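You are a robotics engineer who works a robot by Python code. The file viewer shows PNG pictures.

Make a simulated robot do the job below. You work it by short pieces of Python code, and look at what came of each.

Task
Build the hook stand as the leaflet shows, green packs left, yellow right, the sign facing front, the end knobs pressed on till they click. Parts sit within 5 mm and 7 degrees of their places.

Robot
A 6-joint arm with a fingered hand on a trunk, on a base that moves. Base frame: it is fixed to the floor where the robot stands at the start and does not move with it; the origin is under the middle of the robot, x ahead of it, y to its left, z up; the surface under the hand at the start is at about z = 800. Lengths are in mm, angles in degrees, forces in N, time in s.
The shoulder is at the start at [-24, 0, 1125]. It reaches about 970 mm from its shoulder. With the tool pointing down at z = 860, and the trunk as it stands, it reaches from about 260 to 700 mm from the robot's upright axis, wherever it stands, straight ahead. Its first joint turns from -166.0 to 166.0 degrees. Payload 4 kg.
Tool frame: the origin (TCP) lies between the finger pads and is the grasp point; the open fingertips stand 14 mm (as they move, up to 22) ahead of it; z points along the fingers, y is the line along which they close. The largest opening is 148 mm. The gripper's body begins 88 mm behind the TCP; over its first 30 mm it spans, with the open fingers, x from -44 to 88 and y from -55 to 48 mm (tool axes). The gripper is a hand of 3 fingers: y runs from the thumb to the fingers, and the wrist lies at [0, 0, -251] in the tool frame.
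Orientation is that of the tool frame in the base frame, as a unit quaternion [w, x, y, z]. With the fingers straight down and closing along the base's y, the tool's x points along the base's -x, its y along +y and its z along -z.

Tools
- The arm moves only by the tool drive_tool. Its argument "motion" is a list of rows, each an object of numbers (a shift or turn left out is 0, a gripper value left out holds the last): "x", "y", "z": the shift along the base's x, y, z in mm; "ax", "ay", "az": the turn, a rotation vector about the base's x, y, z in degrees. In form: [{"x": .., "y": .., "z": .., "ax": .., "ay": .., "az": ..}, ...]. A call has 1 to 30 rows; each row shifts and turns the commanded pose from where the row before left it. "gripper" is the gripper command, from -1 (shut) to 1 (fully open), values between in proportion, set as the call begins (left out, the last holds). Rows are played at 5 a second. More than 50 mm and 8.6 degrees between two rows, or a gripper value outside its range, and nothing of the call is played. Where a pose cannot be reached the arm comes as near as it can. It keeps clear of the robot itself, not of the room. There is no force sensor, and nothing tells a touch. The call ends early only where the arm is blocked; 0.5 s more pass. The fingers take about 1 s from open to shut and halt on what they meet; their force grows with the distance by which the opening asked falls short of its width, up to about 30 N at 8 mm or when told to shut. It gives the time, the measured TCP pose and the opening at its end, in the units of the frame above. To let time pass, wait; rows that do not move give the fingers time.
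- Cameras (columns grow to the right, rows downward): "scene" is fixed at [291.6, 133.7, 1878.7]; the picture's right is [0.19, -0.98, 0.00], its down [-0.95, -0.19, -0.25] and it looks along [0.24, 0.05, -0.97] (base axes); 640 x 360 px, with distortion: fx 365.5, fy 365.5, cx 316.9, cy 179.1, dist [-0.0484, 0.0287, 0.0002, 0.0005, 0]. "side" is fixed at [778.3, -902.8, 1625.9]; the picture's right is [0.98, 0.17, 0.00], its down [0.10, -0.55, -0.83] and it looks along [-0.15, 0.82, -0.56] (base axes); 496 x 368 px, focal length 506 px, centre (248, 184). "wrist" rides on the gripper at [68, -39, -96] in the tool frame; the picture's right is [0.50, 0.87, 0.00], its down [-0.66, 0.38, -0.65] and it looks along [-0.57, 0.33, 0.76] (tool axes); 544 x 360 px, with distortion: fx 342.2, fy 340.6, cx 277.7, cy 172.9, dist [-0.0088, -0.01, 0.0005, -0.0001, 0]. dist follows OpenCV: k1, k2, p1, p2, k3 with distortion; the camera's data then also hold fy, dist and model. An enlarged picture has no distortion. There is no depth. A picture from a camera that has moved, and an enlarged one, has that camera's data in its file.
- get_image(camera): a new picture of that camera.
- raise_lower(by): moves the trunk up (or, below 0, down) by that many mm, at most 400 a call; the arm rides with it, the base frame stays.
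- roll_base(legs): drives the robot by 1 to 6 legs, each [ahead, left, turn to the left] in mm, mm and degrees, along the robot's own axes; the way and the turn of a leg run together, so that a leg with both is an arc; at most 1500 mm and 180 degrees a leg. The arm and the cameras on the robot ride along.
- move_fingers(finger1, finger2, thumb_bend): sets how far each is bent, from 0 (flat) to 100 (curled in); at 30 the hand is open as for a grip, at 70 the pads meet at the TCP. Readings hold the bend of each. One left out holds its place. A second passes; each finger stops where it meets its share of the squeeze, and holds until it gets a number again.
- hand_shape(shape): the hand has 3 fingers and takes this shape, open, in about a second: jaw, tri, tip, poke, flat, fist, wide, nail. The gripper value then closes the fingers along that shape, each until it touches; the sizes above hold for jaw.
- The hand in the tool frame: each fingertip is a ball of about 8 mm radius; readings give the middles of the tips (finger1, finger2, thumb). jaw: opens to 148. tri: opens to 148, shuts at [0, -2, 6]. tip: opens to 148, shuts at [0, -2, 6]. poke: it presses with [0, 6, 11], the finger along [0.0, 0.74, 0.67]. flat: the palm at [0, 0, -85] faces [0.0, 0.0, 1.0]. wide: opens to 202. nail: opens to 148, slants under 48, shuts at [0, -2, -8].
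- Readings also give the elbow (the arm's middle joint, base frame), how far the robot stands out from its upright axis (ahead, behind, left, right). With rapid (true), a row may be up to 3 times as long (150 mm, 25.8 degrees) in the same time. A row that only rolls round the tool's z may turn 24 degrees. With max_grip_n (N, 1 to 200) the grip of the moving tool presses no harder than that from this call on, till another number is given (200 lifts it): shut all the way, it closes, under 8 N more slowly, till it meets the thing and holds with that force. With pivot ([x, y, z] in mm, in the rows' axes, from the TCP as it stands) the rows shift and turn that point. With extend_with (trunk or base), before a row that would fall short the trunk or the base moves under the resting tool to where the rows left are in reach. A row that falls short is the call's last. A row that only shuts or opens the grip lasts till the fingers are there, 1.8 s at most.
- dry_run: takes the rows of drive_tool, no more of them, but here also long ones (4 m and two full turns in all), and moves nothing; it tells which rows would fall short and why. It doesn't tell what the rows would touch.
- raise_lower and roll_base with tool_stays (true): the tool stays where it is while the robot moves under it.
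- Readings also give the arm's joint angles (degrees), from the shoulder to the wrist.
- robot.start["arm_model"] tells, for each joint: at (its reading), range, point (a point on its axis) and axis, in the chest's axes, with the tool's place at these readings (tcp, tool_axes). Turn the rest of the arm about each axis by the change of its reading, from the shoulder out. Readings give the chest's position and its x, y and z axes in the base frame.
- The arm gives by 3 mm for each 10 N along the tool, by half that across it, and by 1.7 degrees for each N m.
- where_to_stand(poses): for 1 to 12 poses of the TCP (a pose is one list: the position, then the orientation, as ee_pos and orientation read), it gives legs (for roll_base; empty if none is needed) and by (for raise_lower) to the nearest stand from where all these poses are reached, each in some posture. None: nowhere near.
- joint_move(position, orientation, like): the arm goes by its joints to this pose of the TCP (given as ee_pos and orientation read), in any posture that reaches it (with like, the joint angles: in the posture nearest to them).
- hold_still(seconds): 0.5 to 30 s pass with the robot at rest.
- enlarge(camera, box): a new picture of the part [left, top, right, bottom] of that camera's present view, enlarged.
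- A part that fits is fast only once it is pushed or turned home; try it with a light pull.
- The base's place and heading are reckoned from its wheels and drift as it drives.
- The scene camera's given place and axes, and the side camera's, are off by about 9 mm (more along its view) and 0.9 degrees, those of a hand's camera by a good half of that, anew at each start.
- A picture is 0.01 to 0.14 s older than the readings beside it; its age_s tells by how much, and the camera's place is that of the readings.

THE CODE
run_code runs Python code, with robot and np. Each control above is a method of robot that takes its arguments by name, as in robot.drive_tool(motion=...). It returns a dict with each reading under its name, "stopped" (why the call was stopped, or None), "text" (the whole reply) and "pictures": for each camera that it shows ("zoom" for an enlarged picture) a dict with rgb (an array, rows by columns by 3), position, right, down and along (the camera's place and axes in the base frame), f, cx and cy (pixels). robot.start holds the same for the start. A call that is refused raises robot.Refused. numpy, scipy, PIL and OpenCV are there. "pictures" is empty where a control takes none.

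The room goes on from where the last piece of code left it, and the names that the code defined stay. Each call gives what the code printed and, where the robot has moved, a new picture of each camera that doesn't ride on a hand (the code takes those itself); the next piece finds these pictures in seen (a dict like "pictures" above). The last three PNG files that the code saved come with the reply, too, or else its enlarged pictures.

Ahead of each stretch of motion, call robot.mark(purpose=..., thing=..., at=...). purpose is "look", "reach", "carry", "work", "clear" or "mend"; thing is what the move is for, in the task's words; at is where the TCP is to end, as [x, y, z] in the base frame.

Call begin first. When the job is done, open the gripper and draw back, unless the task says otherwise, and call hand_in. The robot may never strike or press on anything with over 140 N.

Request:
begin()

```text
The code runs in /workdir/runs/start0.
time: 0.0
ee_pos: [301.3, 169.1, 1068.3]
orientation: [0.0, 0.0, 1.0, -0.001]
finger_gap: 147.8
shape: jaw
bend: [30.0, 30.0, 30.0]
fingertips: [[71.2, 40.6, 5.8], [-71.2, 41.1, 5.6], [-0.1, -81.5, 5.3]]
joint angles: [-29.7, -2.2, 0.0, 122.2, -4.7, 53.4, -57.7]
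elbow: [46.4, 12.8, 1496.1]
trunk travel left (down, up): [-275.0, 42.0]
robot x, y, heading: [1.4, -0.7, -0.1]
stands out: [384.0, 278.0, 333.0, 260.0]
chest position: [-53.5, -0.7, 1129.7]
chest axes: [[0.9912, 0.0, -0.1322], [0.0, 1.0, 0.0], [0.1322, 0.0, 0.9912]]
at 0 s; pictures: scene, side
```

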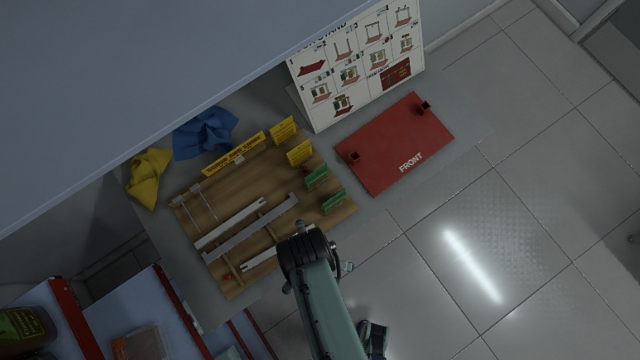

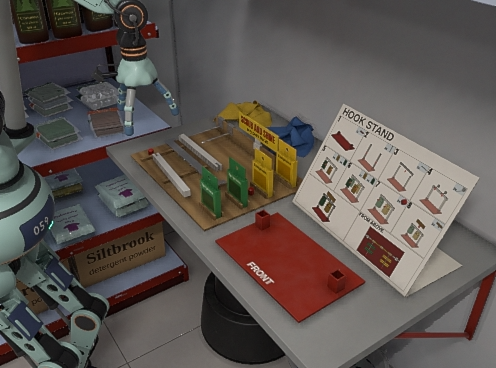

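```python
import numpy as np, cv2
from PIL import Image
print(robot.start.keys())
print(robot.start['arm_model'])
def sv(p,name):
    Image.fromarray(p['rgb']).save(name)
def enl(cam,box,name):
    r=robot.enlarge(camera=cam,box=box)
    p=r['pictures']['zoom']
    sv(p,name)
    return p
z1=enl('side',[290,95,490,300],'a.png')
print({k:v for k,v in z1.items() if k!='rgb'}, z1['rgb'].shape)
z2=enl('scene',[280,0,440,135],'b.png')
z3=enl('scene',[155,105,375,305],'c.png')
```

```text
dict_keys(['stopped', 'text', 'time', 'ee_pos', 'orientation', 'finger_gap', 'shape', 'bend', 'fingertips', 'joint angles', 'elbow', 'trunk travel left (down, up)', 'robot x, y, heading', 'stands out', 'chest position', 'chest axes', 'pictures', 'arm_model'])
{'at': [-29.74, -2.16, 0.0, 122.23, -4.69, 53.4, -57.67], 'range': [[-164.0, 164.0], [-84.0, 118.0], [0.0, 0.0], [2.0, 147.0], [-164.0, 164.0], [-115.0, 115.0], [-172.0, 172.0]], 'point': [[30.0, 0.0, -167.5], [30.0, 0.0, 0.0], [26.3, -2.1, 112.2], [50.8, 11.9, 375.6], [150.4, 68.8, 353.0], [327.0, 169.7, 235.3], [336.2, 169.7, 165.9]], 'axis': [[0.0, 0.0, -1.0], [-0.4961, 0.8683, 0.0], [0.0, 0.0, 0.0], [-0.4961, 0.8683, 0.0], [0.7514, 0.4293, -0.5011], [-0.53, 0.8451, -0.0707], [0.1324, 0.0, -0.9912]], 'slides': [False, False, False, False, False, False, False], 'tcp': [360.2, 169.7, -13.2], 'tool_axes': [[-0.9912, 0.0001, -0.1324], [0.0, 1.0, 0.0], [0.1324, 0.0, -0.9912]]}
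{'position': array([ 778.3, -902.8, 1625.9]), 'right': array([0.9846, 0.1749, 0.    ]), 'down': array([ 0.0977, -0.55  , -0.8294]), 'along': array([-0.1451,  0.8167, -0.5586]), 'f': 907.5, 'cx': 50.8, 'cy': 159.8, 'age_s': 0.031} (368, 496, 3)
at 0 s; pictures: a.png, b.png, c.png
```

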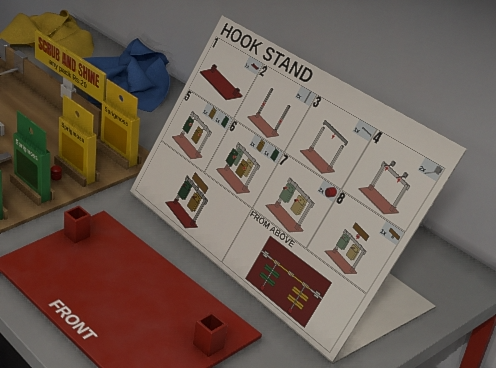

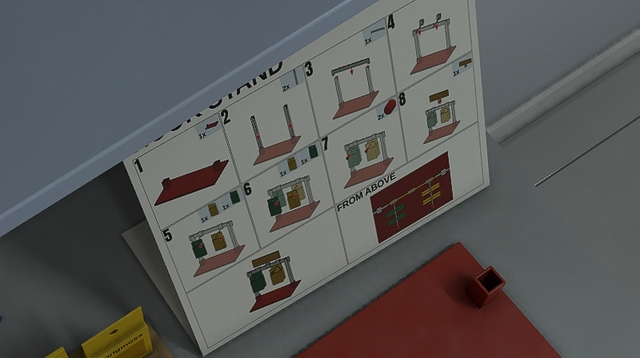

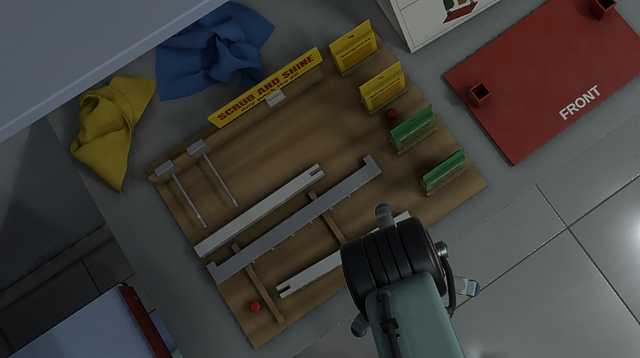

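```python
def big(cam,box,name,s=2):
    r=robot.enlarge(camera=cam,box=box)
    p=r['pictures']['zoom']
    im=Image.fromarray(p['rgb']); im=im.resize((int(im.width*s),int(im.height*s)),Image.LANCZOS); im.save(name)
    return p
big('scene',[290,35,390,91],'a.png')
big('scene',[340,0,440,56],'b.png')
big('scene',[325,50,430,109],'c.png')
```

```text
at 0 s; pictures: a.png, b.png, c.png
```

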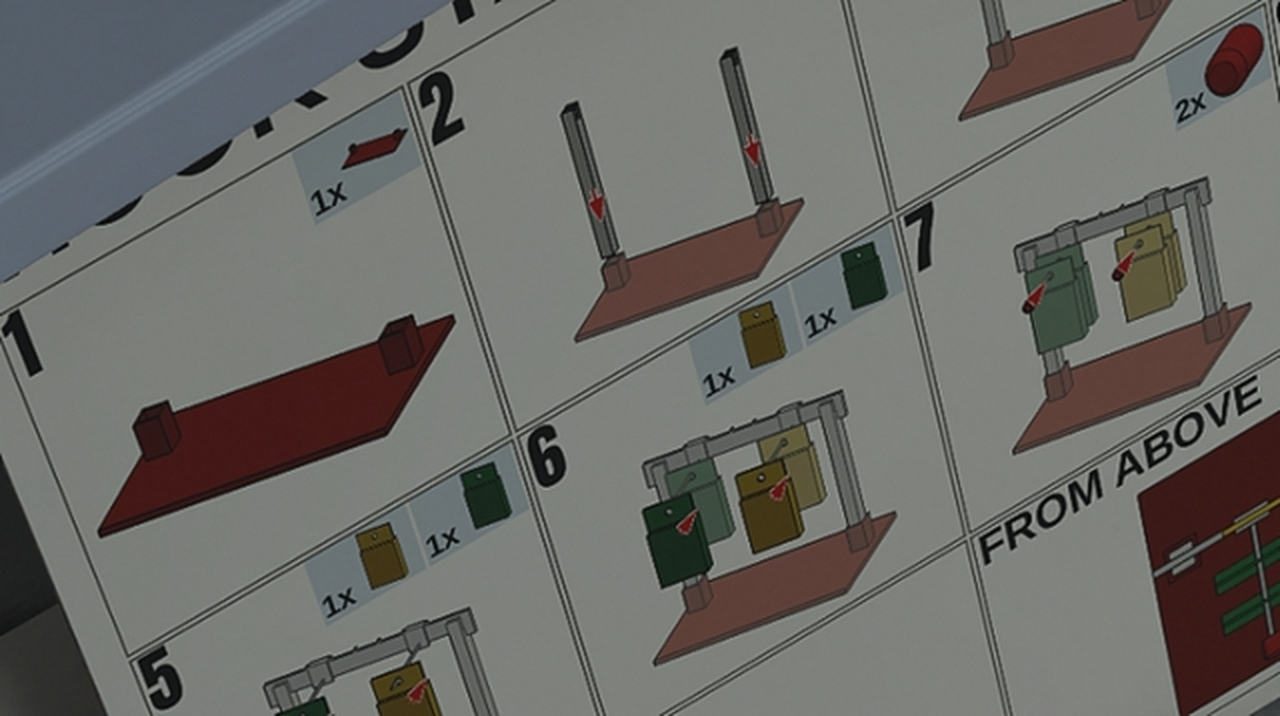

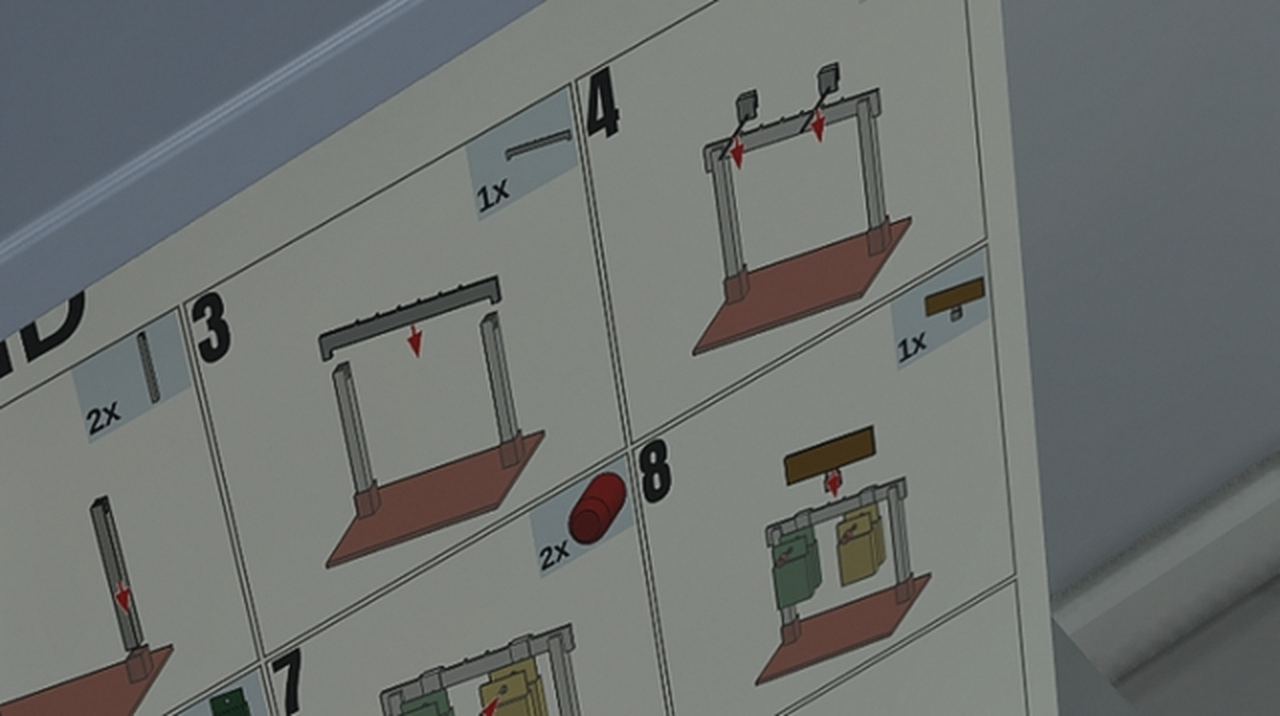

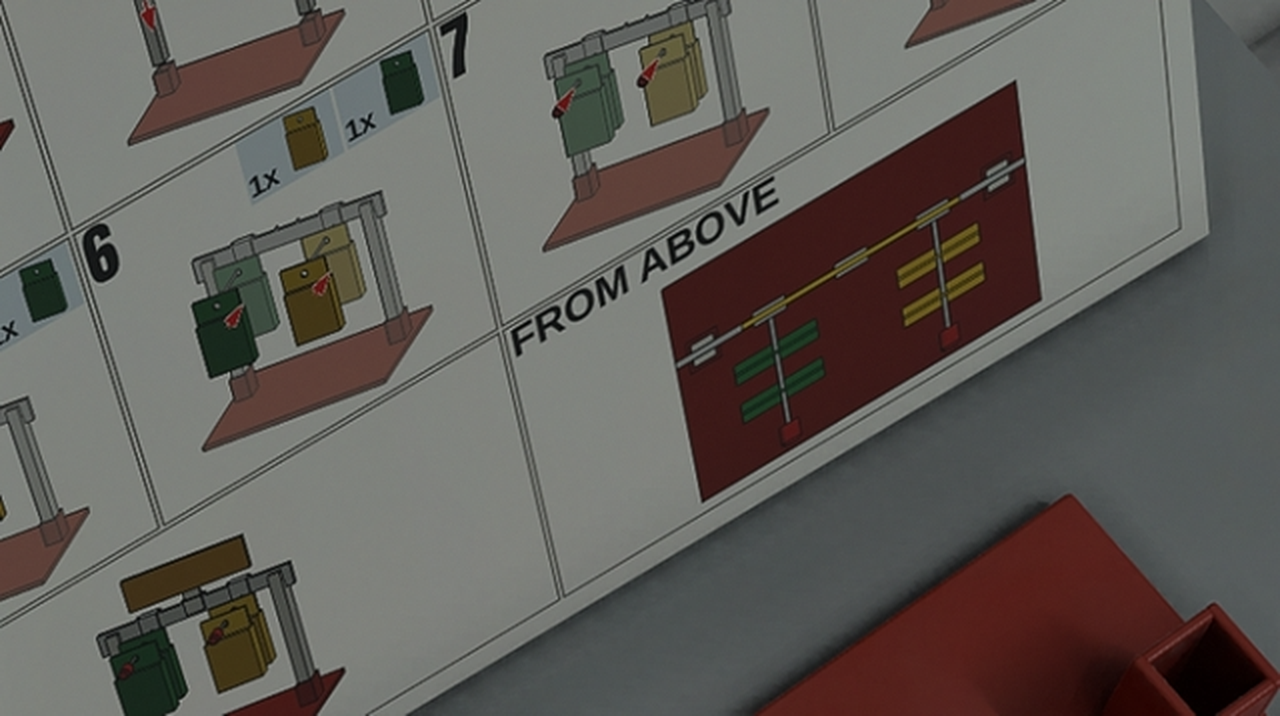

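```python
big('side',[320,115,410,182],'a.png')
big('side',[375,140,465,207],'b.png')
big('side',[345,200,435,267],'c.png')
```

```text
at 0 s; pictures: a.png, b.png, c.png
```

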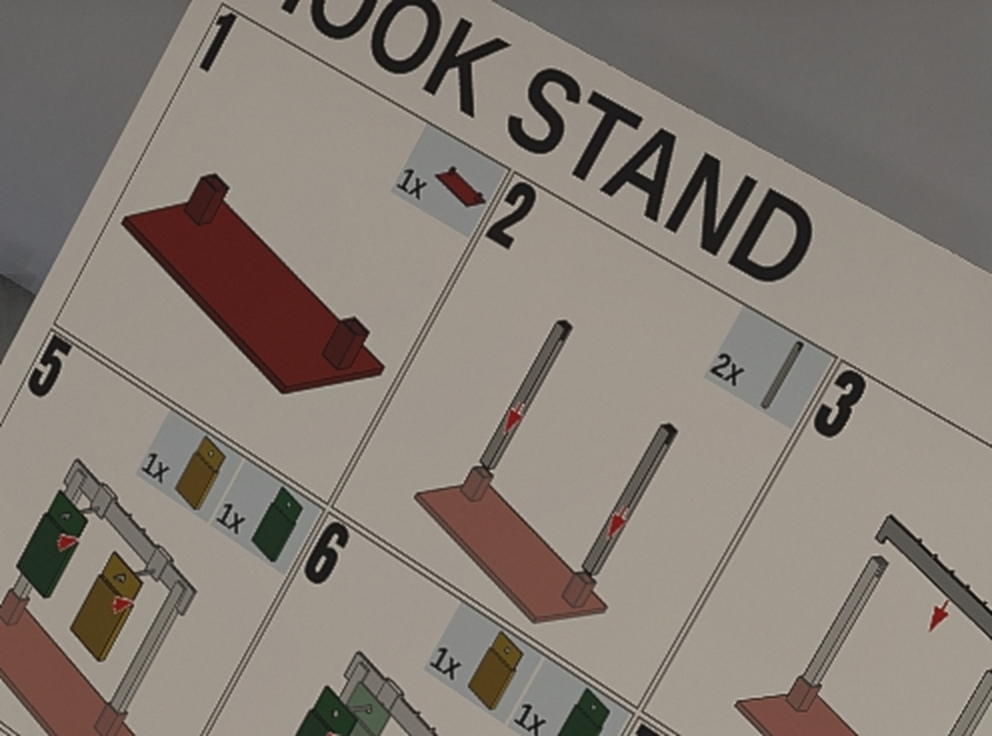

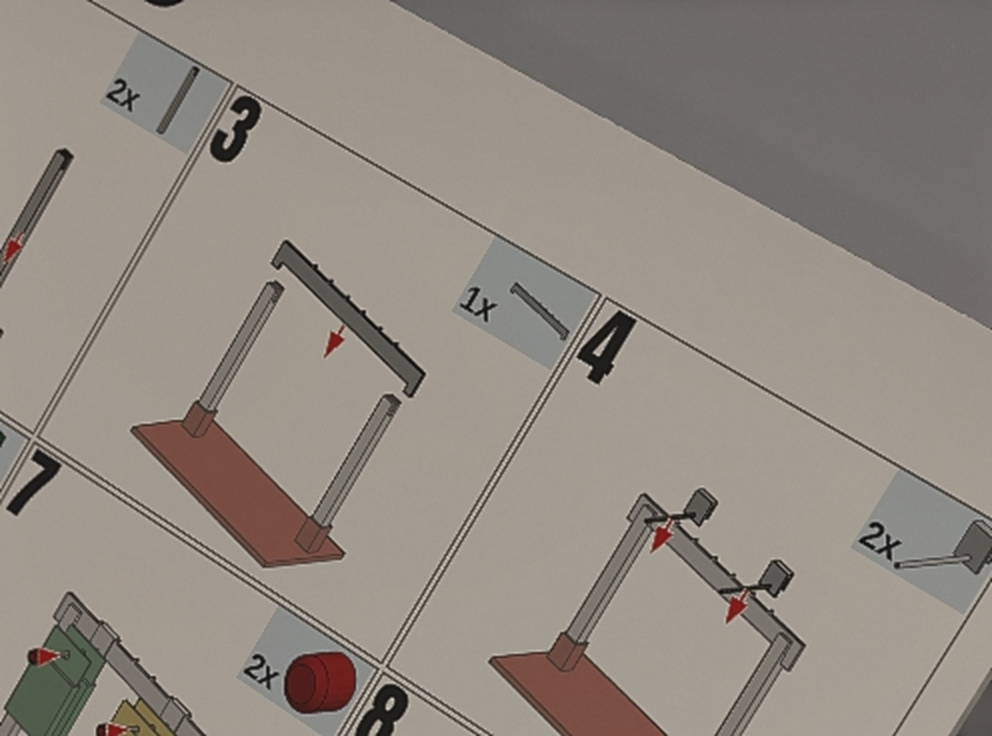

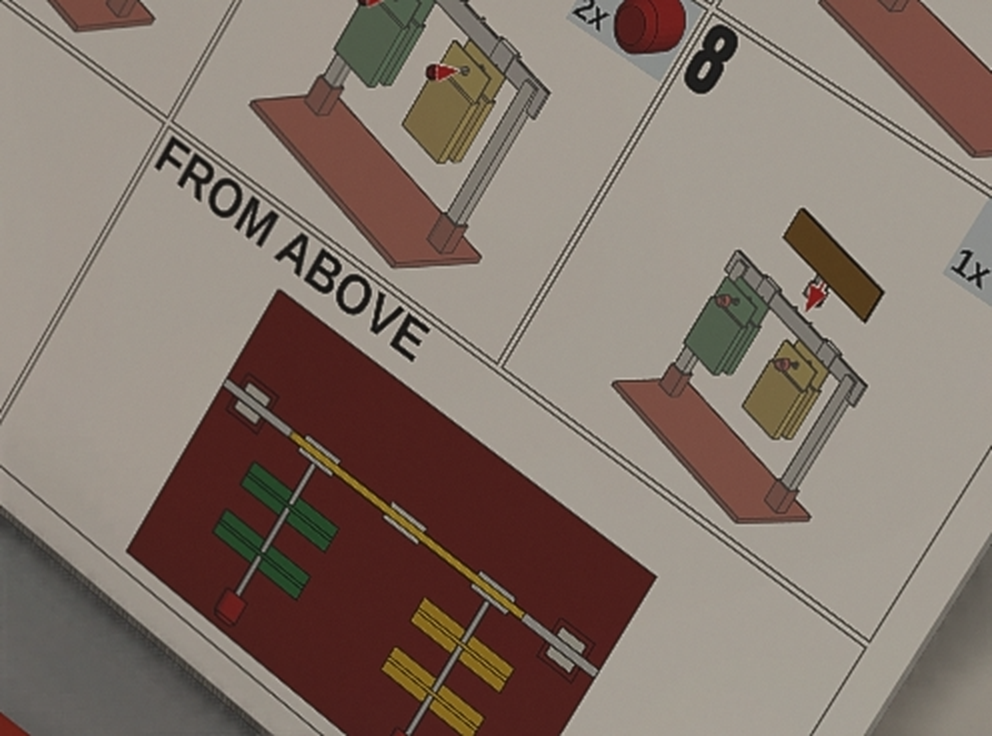

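```python
big('side',[125,125,225,199],'a.png')
big('side',[185,145,285,219],'b.png')
big('side',[210,100,310,174],'c.png')
```

```text
at 0 s; pictures: a.png, b.png, c.png
```

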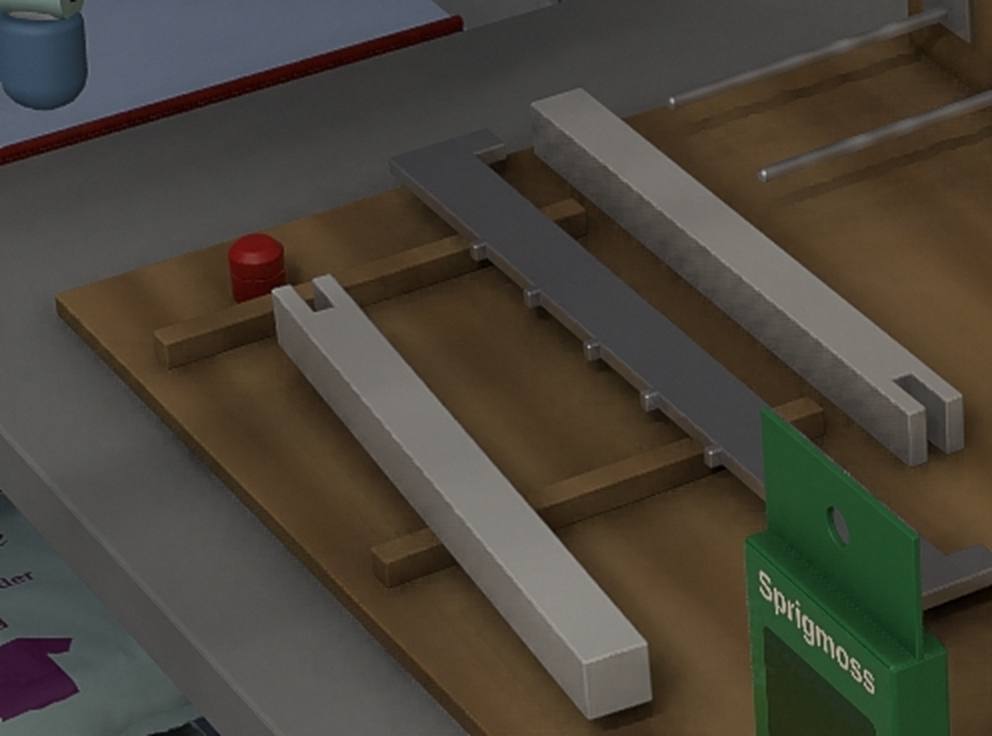

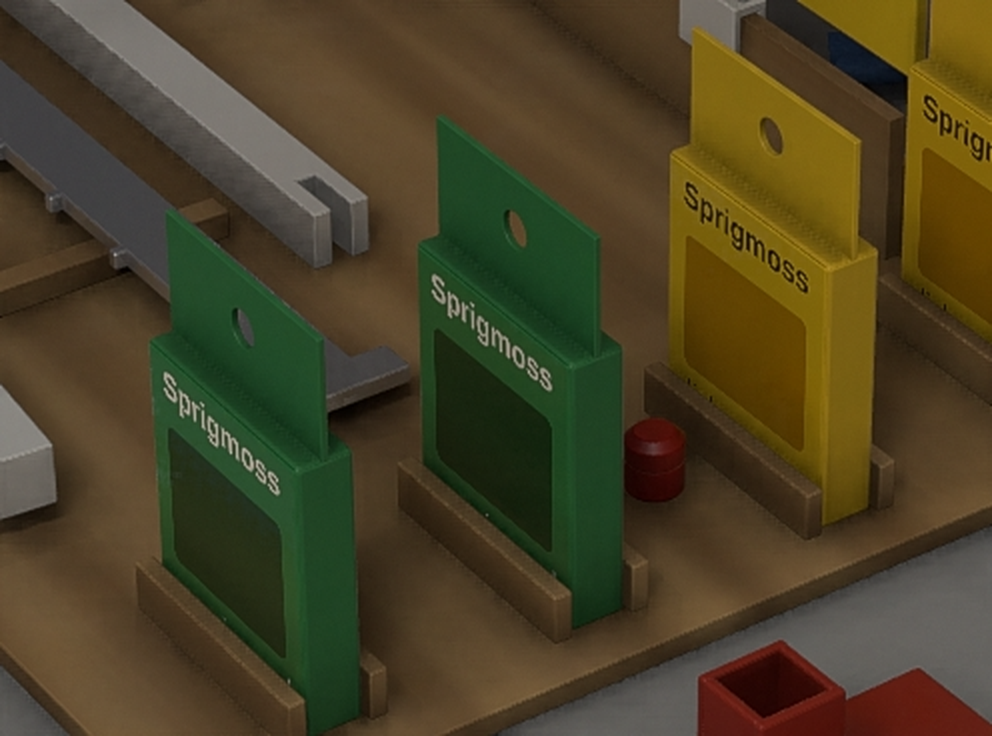

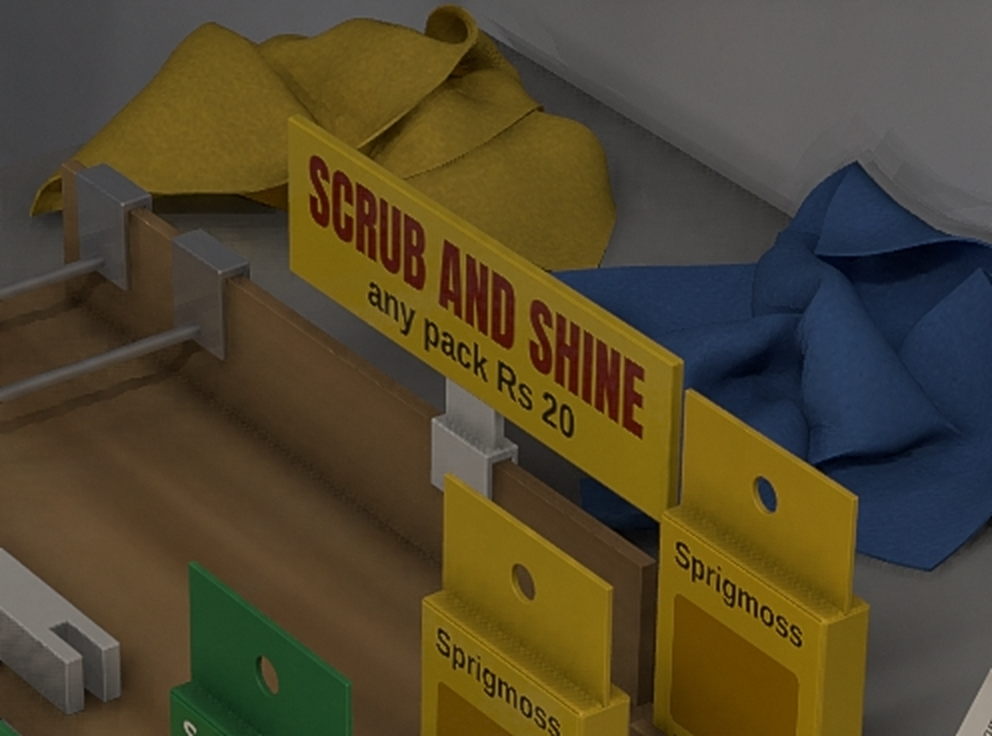

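```python
big('scene',[160,175,270,237],'a.png')
big('scene',[190,225,310,293],'b.png')
big('scene',[250,110,380,220],'c.png')
```

```text
at 0 s; pictures: a.png, b.png, c.png
```

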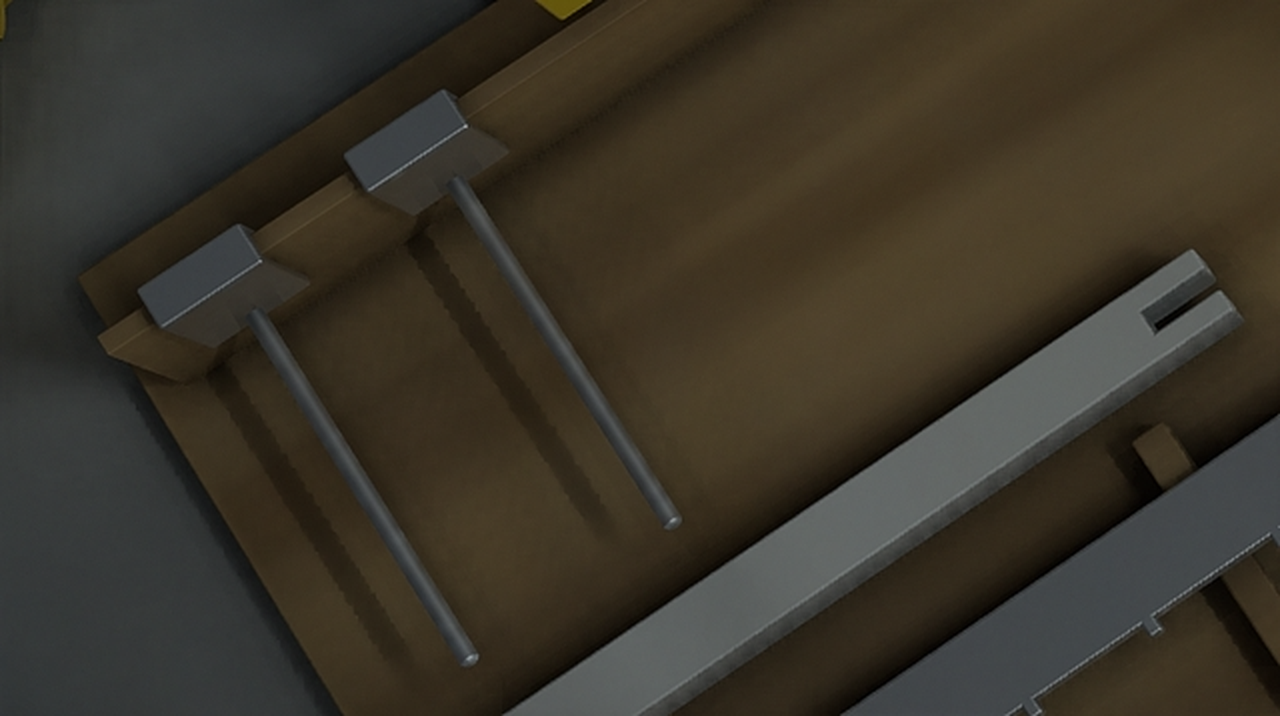

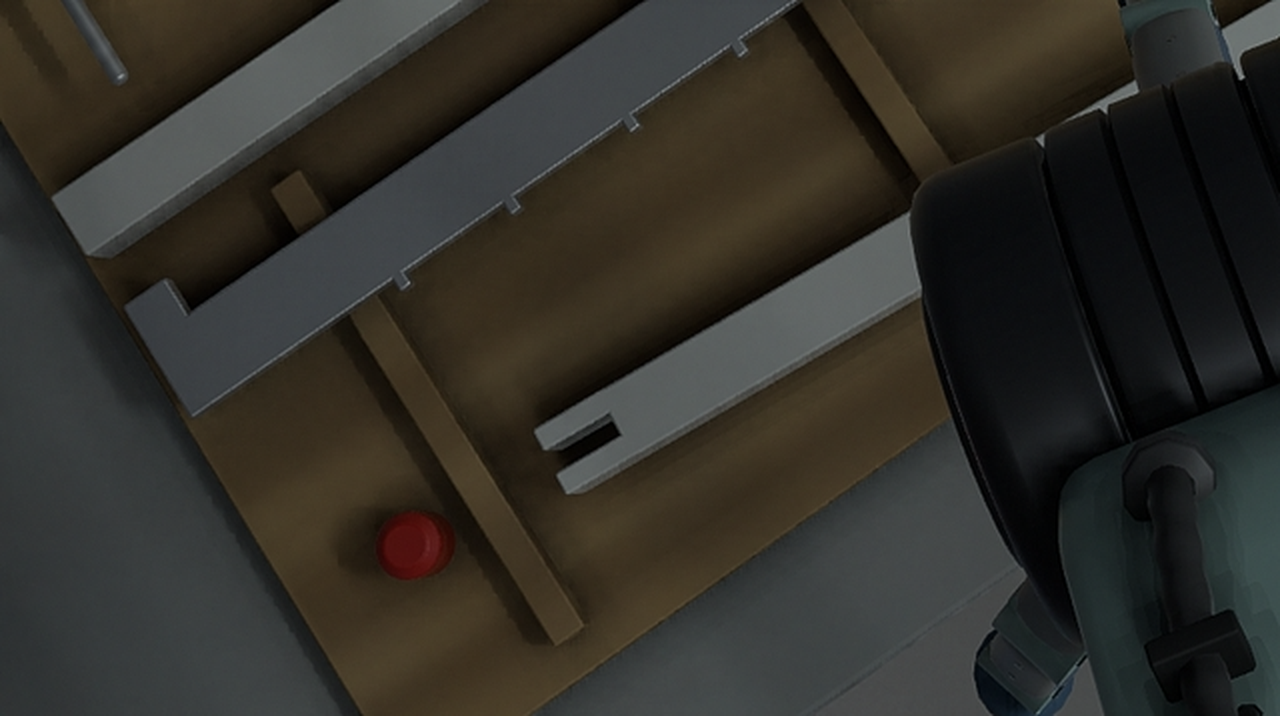

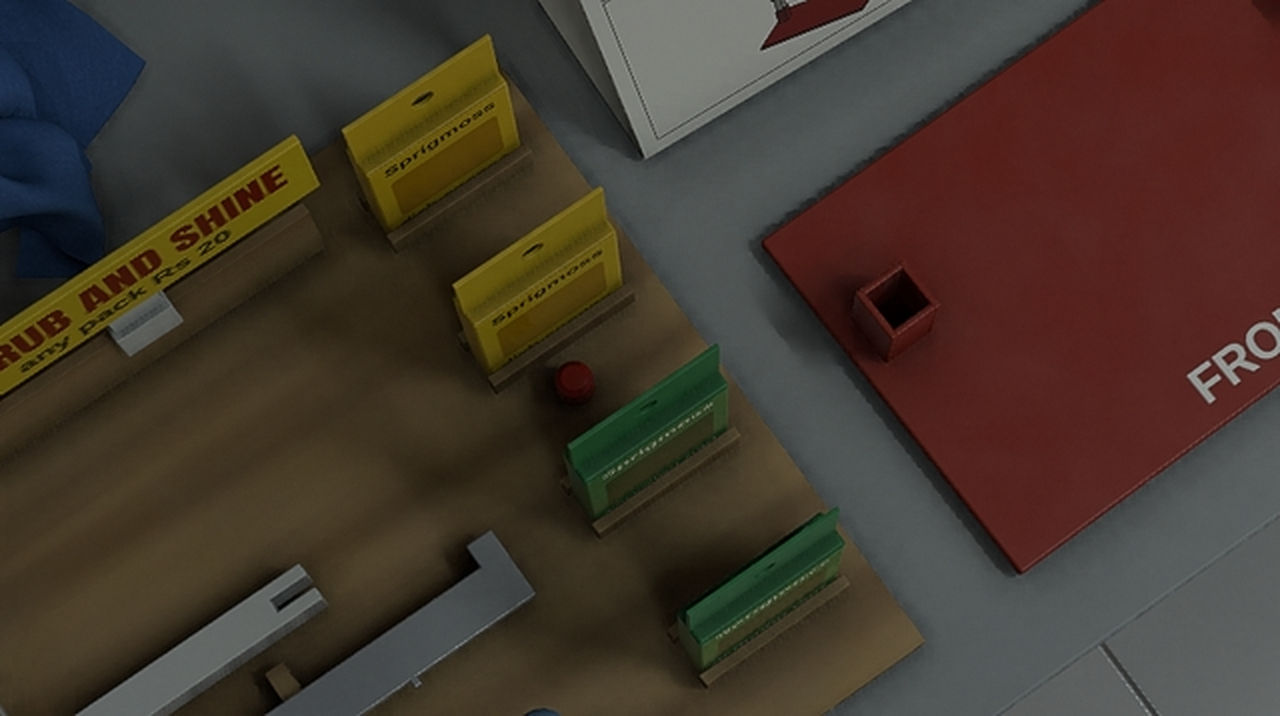

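```python
r=robot.get_image(camera='wrist')
print(r['pictures'].keys(), r['text'])
w0=r['pictures']['wrist']
print({k:v for k,v in w0.items() if k!='rgb'})
Image.fromarray(w0['rgb']).resize((1088,720),Image.LANCZOS).save('a.png')
for k,p in robot.start['pictures'].items(): print(k,{k:v for k,v in p.items() if k!='rgb'})
big('side',[205,195,375,325],'b.png')
big('scene',[310,85,480,200],'c.png')
```

```text
dict_keys(['wrist']) taken
{'position': array([ 232.7,  129.8, 1164.7]), 'right': array([-4.991e-01,  8.666e-01,  2.000e-04]), 'down': array([0.6557, 0.3775, 0.6539]), 'along': array([ 0.5667,  0.3264, -0.7566]), 'f': 342.2, 'cx': 277.7, 'cy': 172.9, 'fy': 340.6, 'dist': array([-0.0088, -0.01  ,  0.0005, -0.0001,  0.    ]), 'model': 'radial', 'age_s': 0.017}
scene {'position': array([ 291.6,  133.7, 1878.7]), 'right': array([ 0.1945, -0.9809,  0.    ]), 'down': array([-0.9505, -0.1884, -0.2471]), 'along': array([ 0.2424,  0.048 , -0.969 ]), 'f': 365.5, 'cx': 316.9, 'cy': 179.1, 'fy': 365.5, 'dist': array([-0.0484,  0.0287,  0.0002,  0.0005,  0.    ]), 'model': 'radial', 'age_s': 0.022}
wrist {'position': array([ 232.7,  129.8, 1164.7]), 'right': array([-4.991e-01,  8.666e-01,  2.000e-04]), 'down': array([0.6557, 0.3775, 0.6539]), 'along': array([ 0.5667,  0.3264, -0.7566]), 'f': 342.2, 'cx': 277.7, 'cy': 172.9, 'fy': 340.6, 'dist': array([-0.0088, -0.01  ,  0.0005, -0.0001,  0.    ]), 'model': 'radial', 'age_s': 0.017}
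side {'position': array([ 778.3, -902.8, 1625.9]), 'right': array([0.9846, 0.1749, 0.    ]), 'down': array([ 0.0977, -0.55  , -0.8294]), 'along': array([-0.1451,  0.8167, -0.5586]), 'f': 505.5, 'cx': 248.0, 'cy': 184.0, 'age_s': 0.031}
at 0 s; pictures: a.png, b.png, c.png
```

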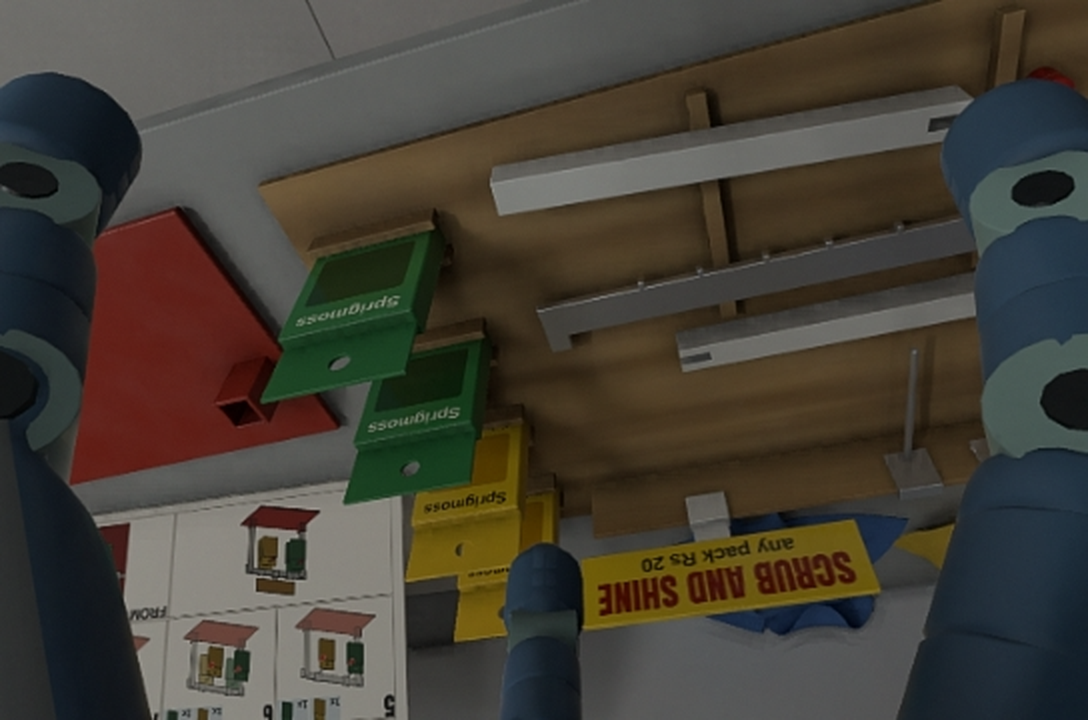

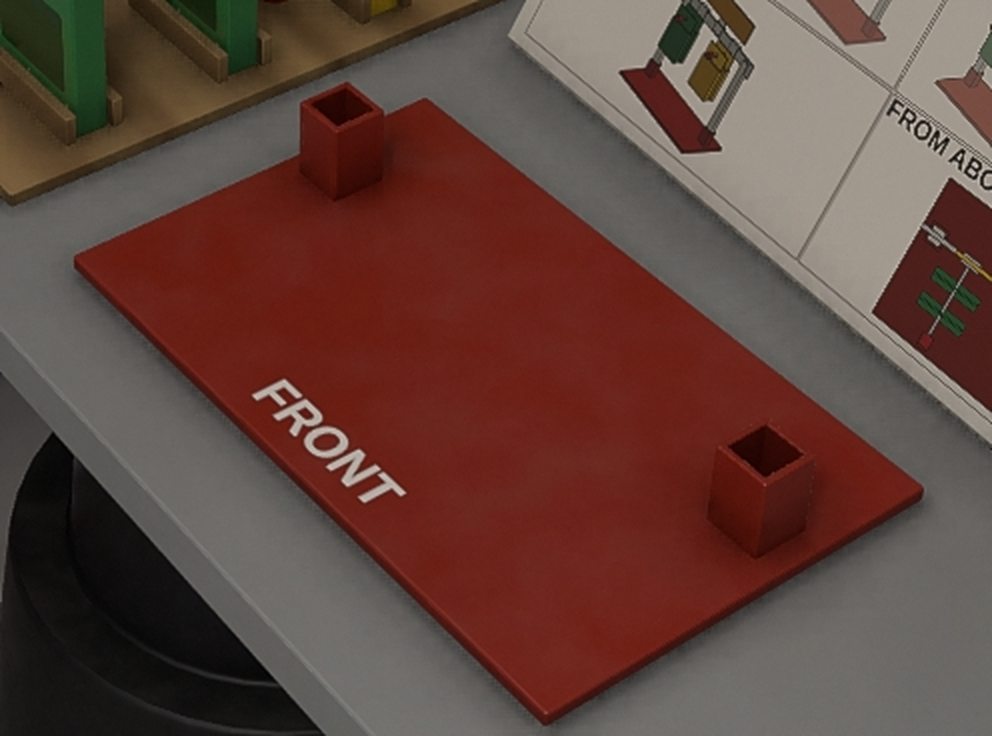

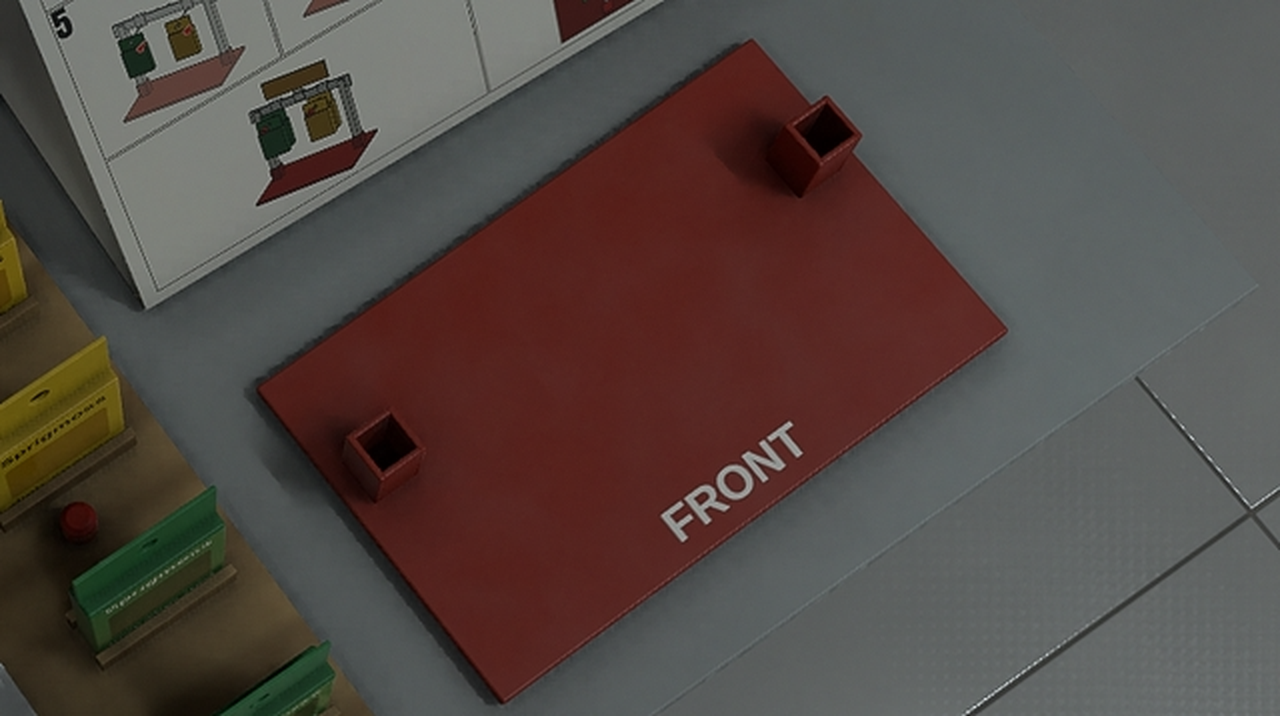

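```python
from scipy.spatial.transform import Rotation as Rot
from scipy.optimize import least_squares
np.set_printoptions(precision=2,suppress=True,linewidth=160)
SH={}
ST=dict(robot.start)
def q2R(q): return Rot.from_quat([q[1],q[2],q[3],q[0]]).as_matrix()
def R2q(R):
    q=Rot.from_matrix(R).as_quat(); return [float(q[3]),float(q[0]),float(q[1]),float(q[2])]
def orth(M):
    u,s,vt=np.linalg.svd(M); return u@vt
def shot(key,cam,box=None,name=None,s=2,gain=1.0):
    if box is None:
        p=robot.get_image(camera=cam)['pictures'][cam]
    else:
        p=robot.enlarge(camera=cam,box=[int(round(b)) for b in box])['pictures']['zoom']
    p=dict(p); p['cam']=cam; p['s']=s; p['state']={k:ST[k] for k in ('ee_pos','orientation','fingertips','robot x, y, heading')}
    SH[key]=p
    if name: show(key,name,gain=gain)
    return p
def img(key,gain=1.0):
    p=SH[key]; a=p['rgb']
    if gain!=1.0: a=np.clip(255*(a/255.*gain)**0.85,0,255).astype(np.uint8)
    im=Image.fromarray(a); return im.resize((int(im.width*p['s']),int(im.height*p['s'])),Image.LANCZOS)
def show(key,name,gain=1.0): img(key,gain).save(name)
shot('hand_s','side',[95,40,195,145],'a.png',gain=1.3)
shot('hand_c','scene',[265,210,375,305],'b.png',gain=1.5)
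shot('w0z','wrist',[230,230,330,360],'c.png',gain=1.5)
for k in SH: print(k,{a:b for a,b in SH[k].items() if a not in('rgb','state')},SH[k]['rgb'].shape)
```

```text
hand_s {'position': array([ 778.3, -902.8, 1625.9]), 'right': array([0.98, 0.17, 0.  ]), 'down': array([ 0.1 , -0.55, -0.83]), 'along': array([-0.15,  0.82, -0.56]), 'f': 1771.8, 'cx': 609.0, 'cy': 504.7, 'age_s': 0.031, 'cam': 'side', 's': 2} (368, 496, 3)
hand_c {'position': array([ 291.6,  133.7, 1878.7]), 'right': array([ 0.19, -0.98,  0.  ]), 'down': array([-0.95, -0.19, -0.25]), 'along': array([ 0.24,  0.05, -0.97]), 'f': 1368.6, 'cx': 308.4, 'cy': -115.9, 'age_s': 0.022, 'cam': 'scene', 's': 2} (358, 640, 3)
w0z {'position': array([ 232.7,  129.8, 1164.7]), 'right': array([-0.5 ,  0.87,  0.  ]), 'down': array([0.66, 0.38, 0.65]), 'along': array([ 0.57,  0.33, -0.76]), 'f': 934.8, 'cx': 265.6, 'cy': -156.9, 'age_s': 0.017, 'cam': 'wrist', 's': 2} (358, 544, 3)
at 0 s; pictures: a.png, b.png, c.png
```

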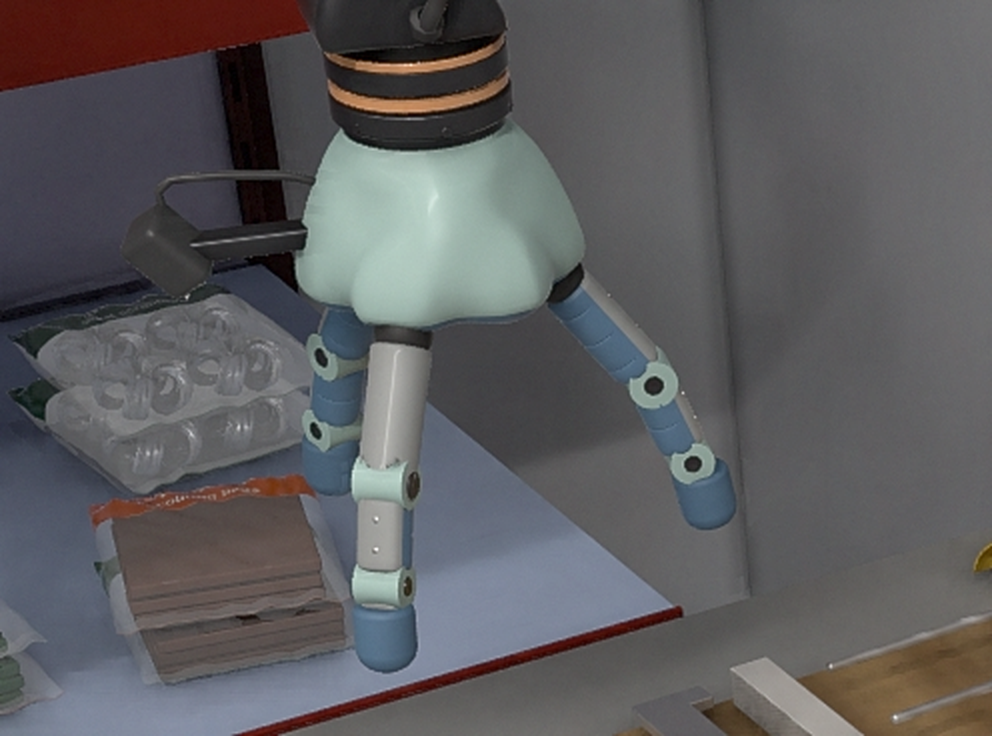

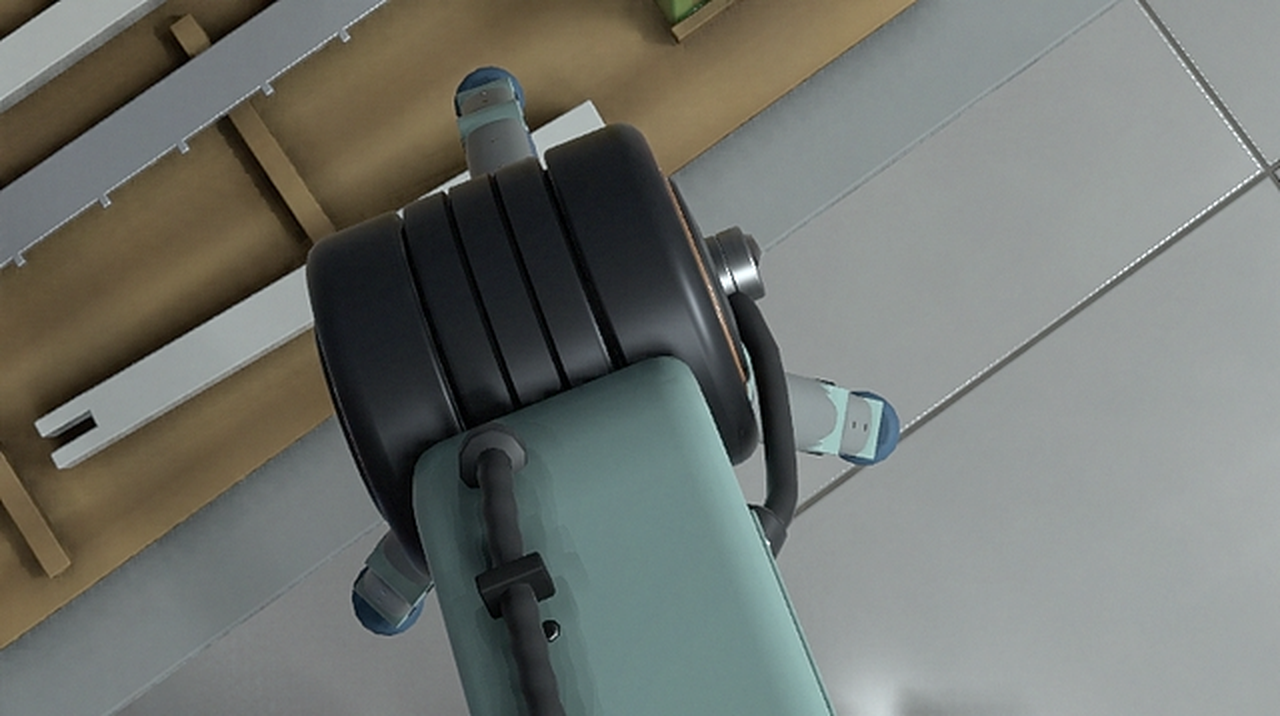

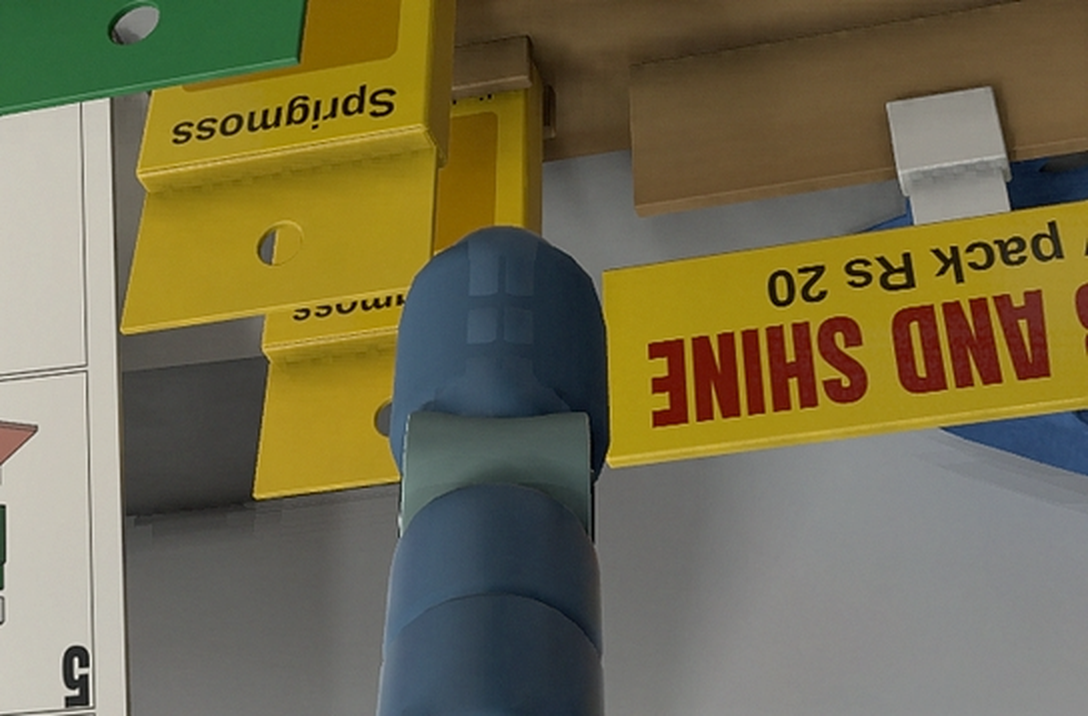

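```python
shot('S1','side',[125,125,225,199]); shot('S2','side',[185,145,285,219]); shot('S3','side',[210,100,310,174]); shot('S4','side',[205,195,375,325])
shot('C1','scene',[160,175,270,237]); shot('C2','scene',[190,225,310,293]); shot('C3','scene',[250,110,380,220]); shot('C4','scene',[310,85,480,200])
shot('W1','wrist',[70,80,290,260],'a.png',gain=1.4)
shot('W2','wrist',[235,30,495,200],'b.png',gain=1.4)
shot('W3','wrist',[280,160,510,325],'c.png',gain=1.4)
```

```text
at 0 s; pictures: a.png, b.png, c.png
```

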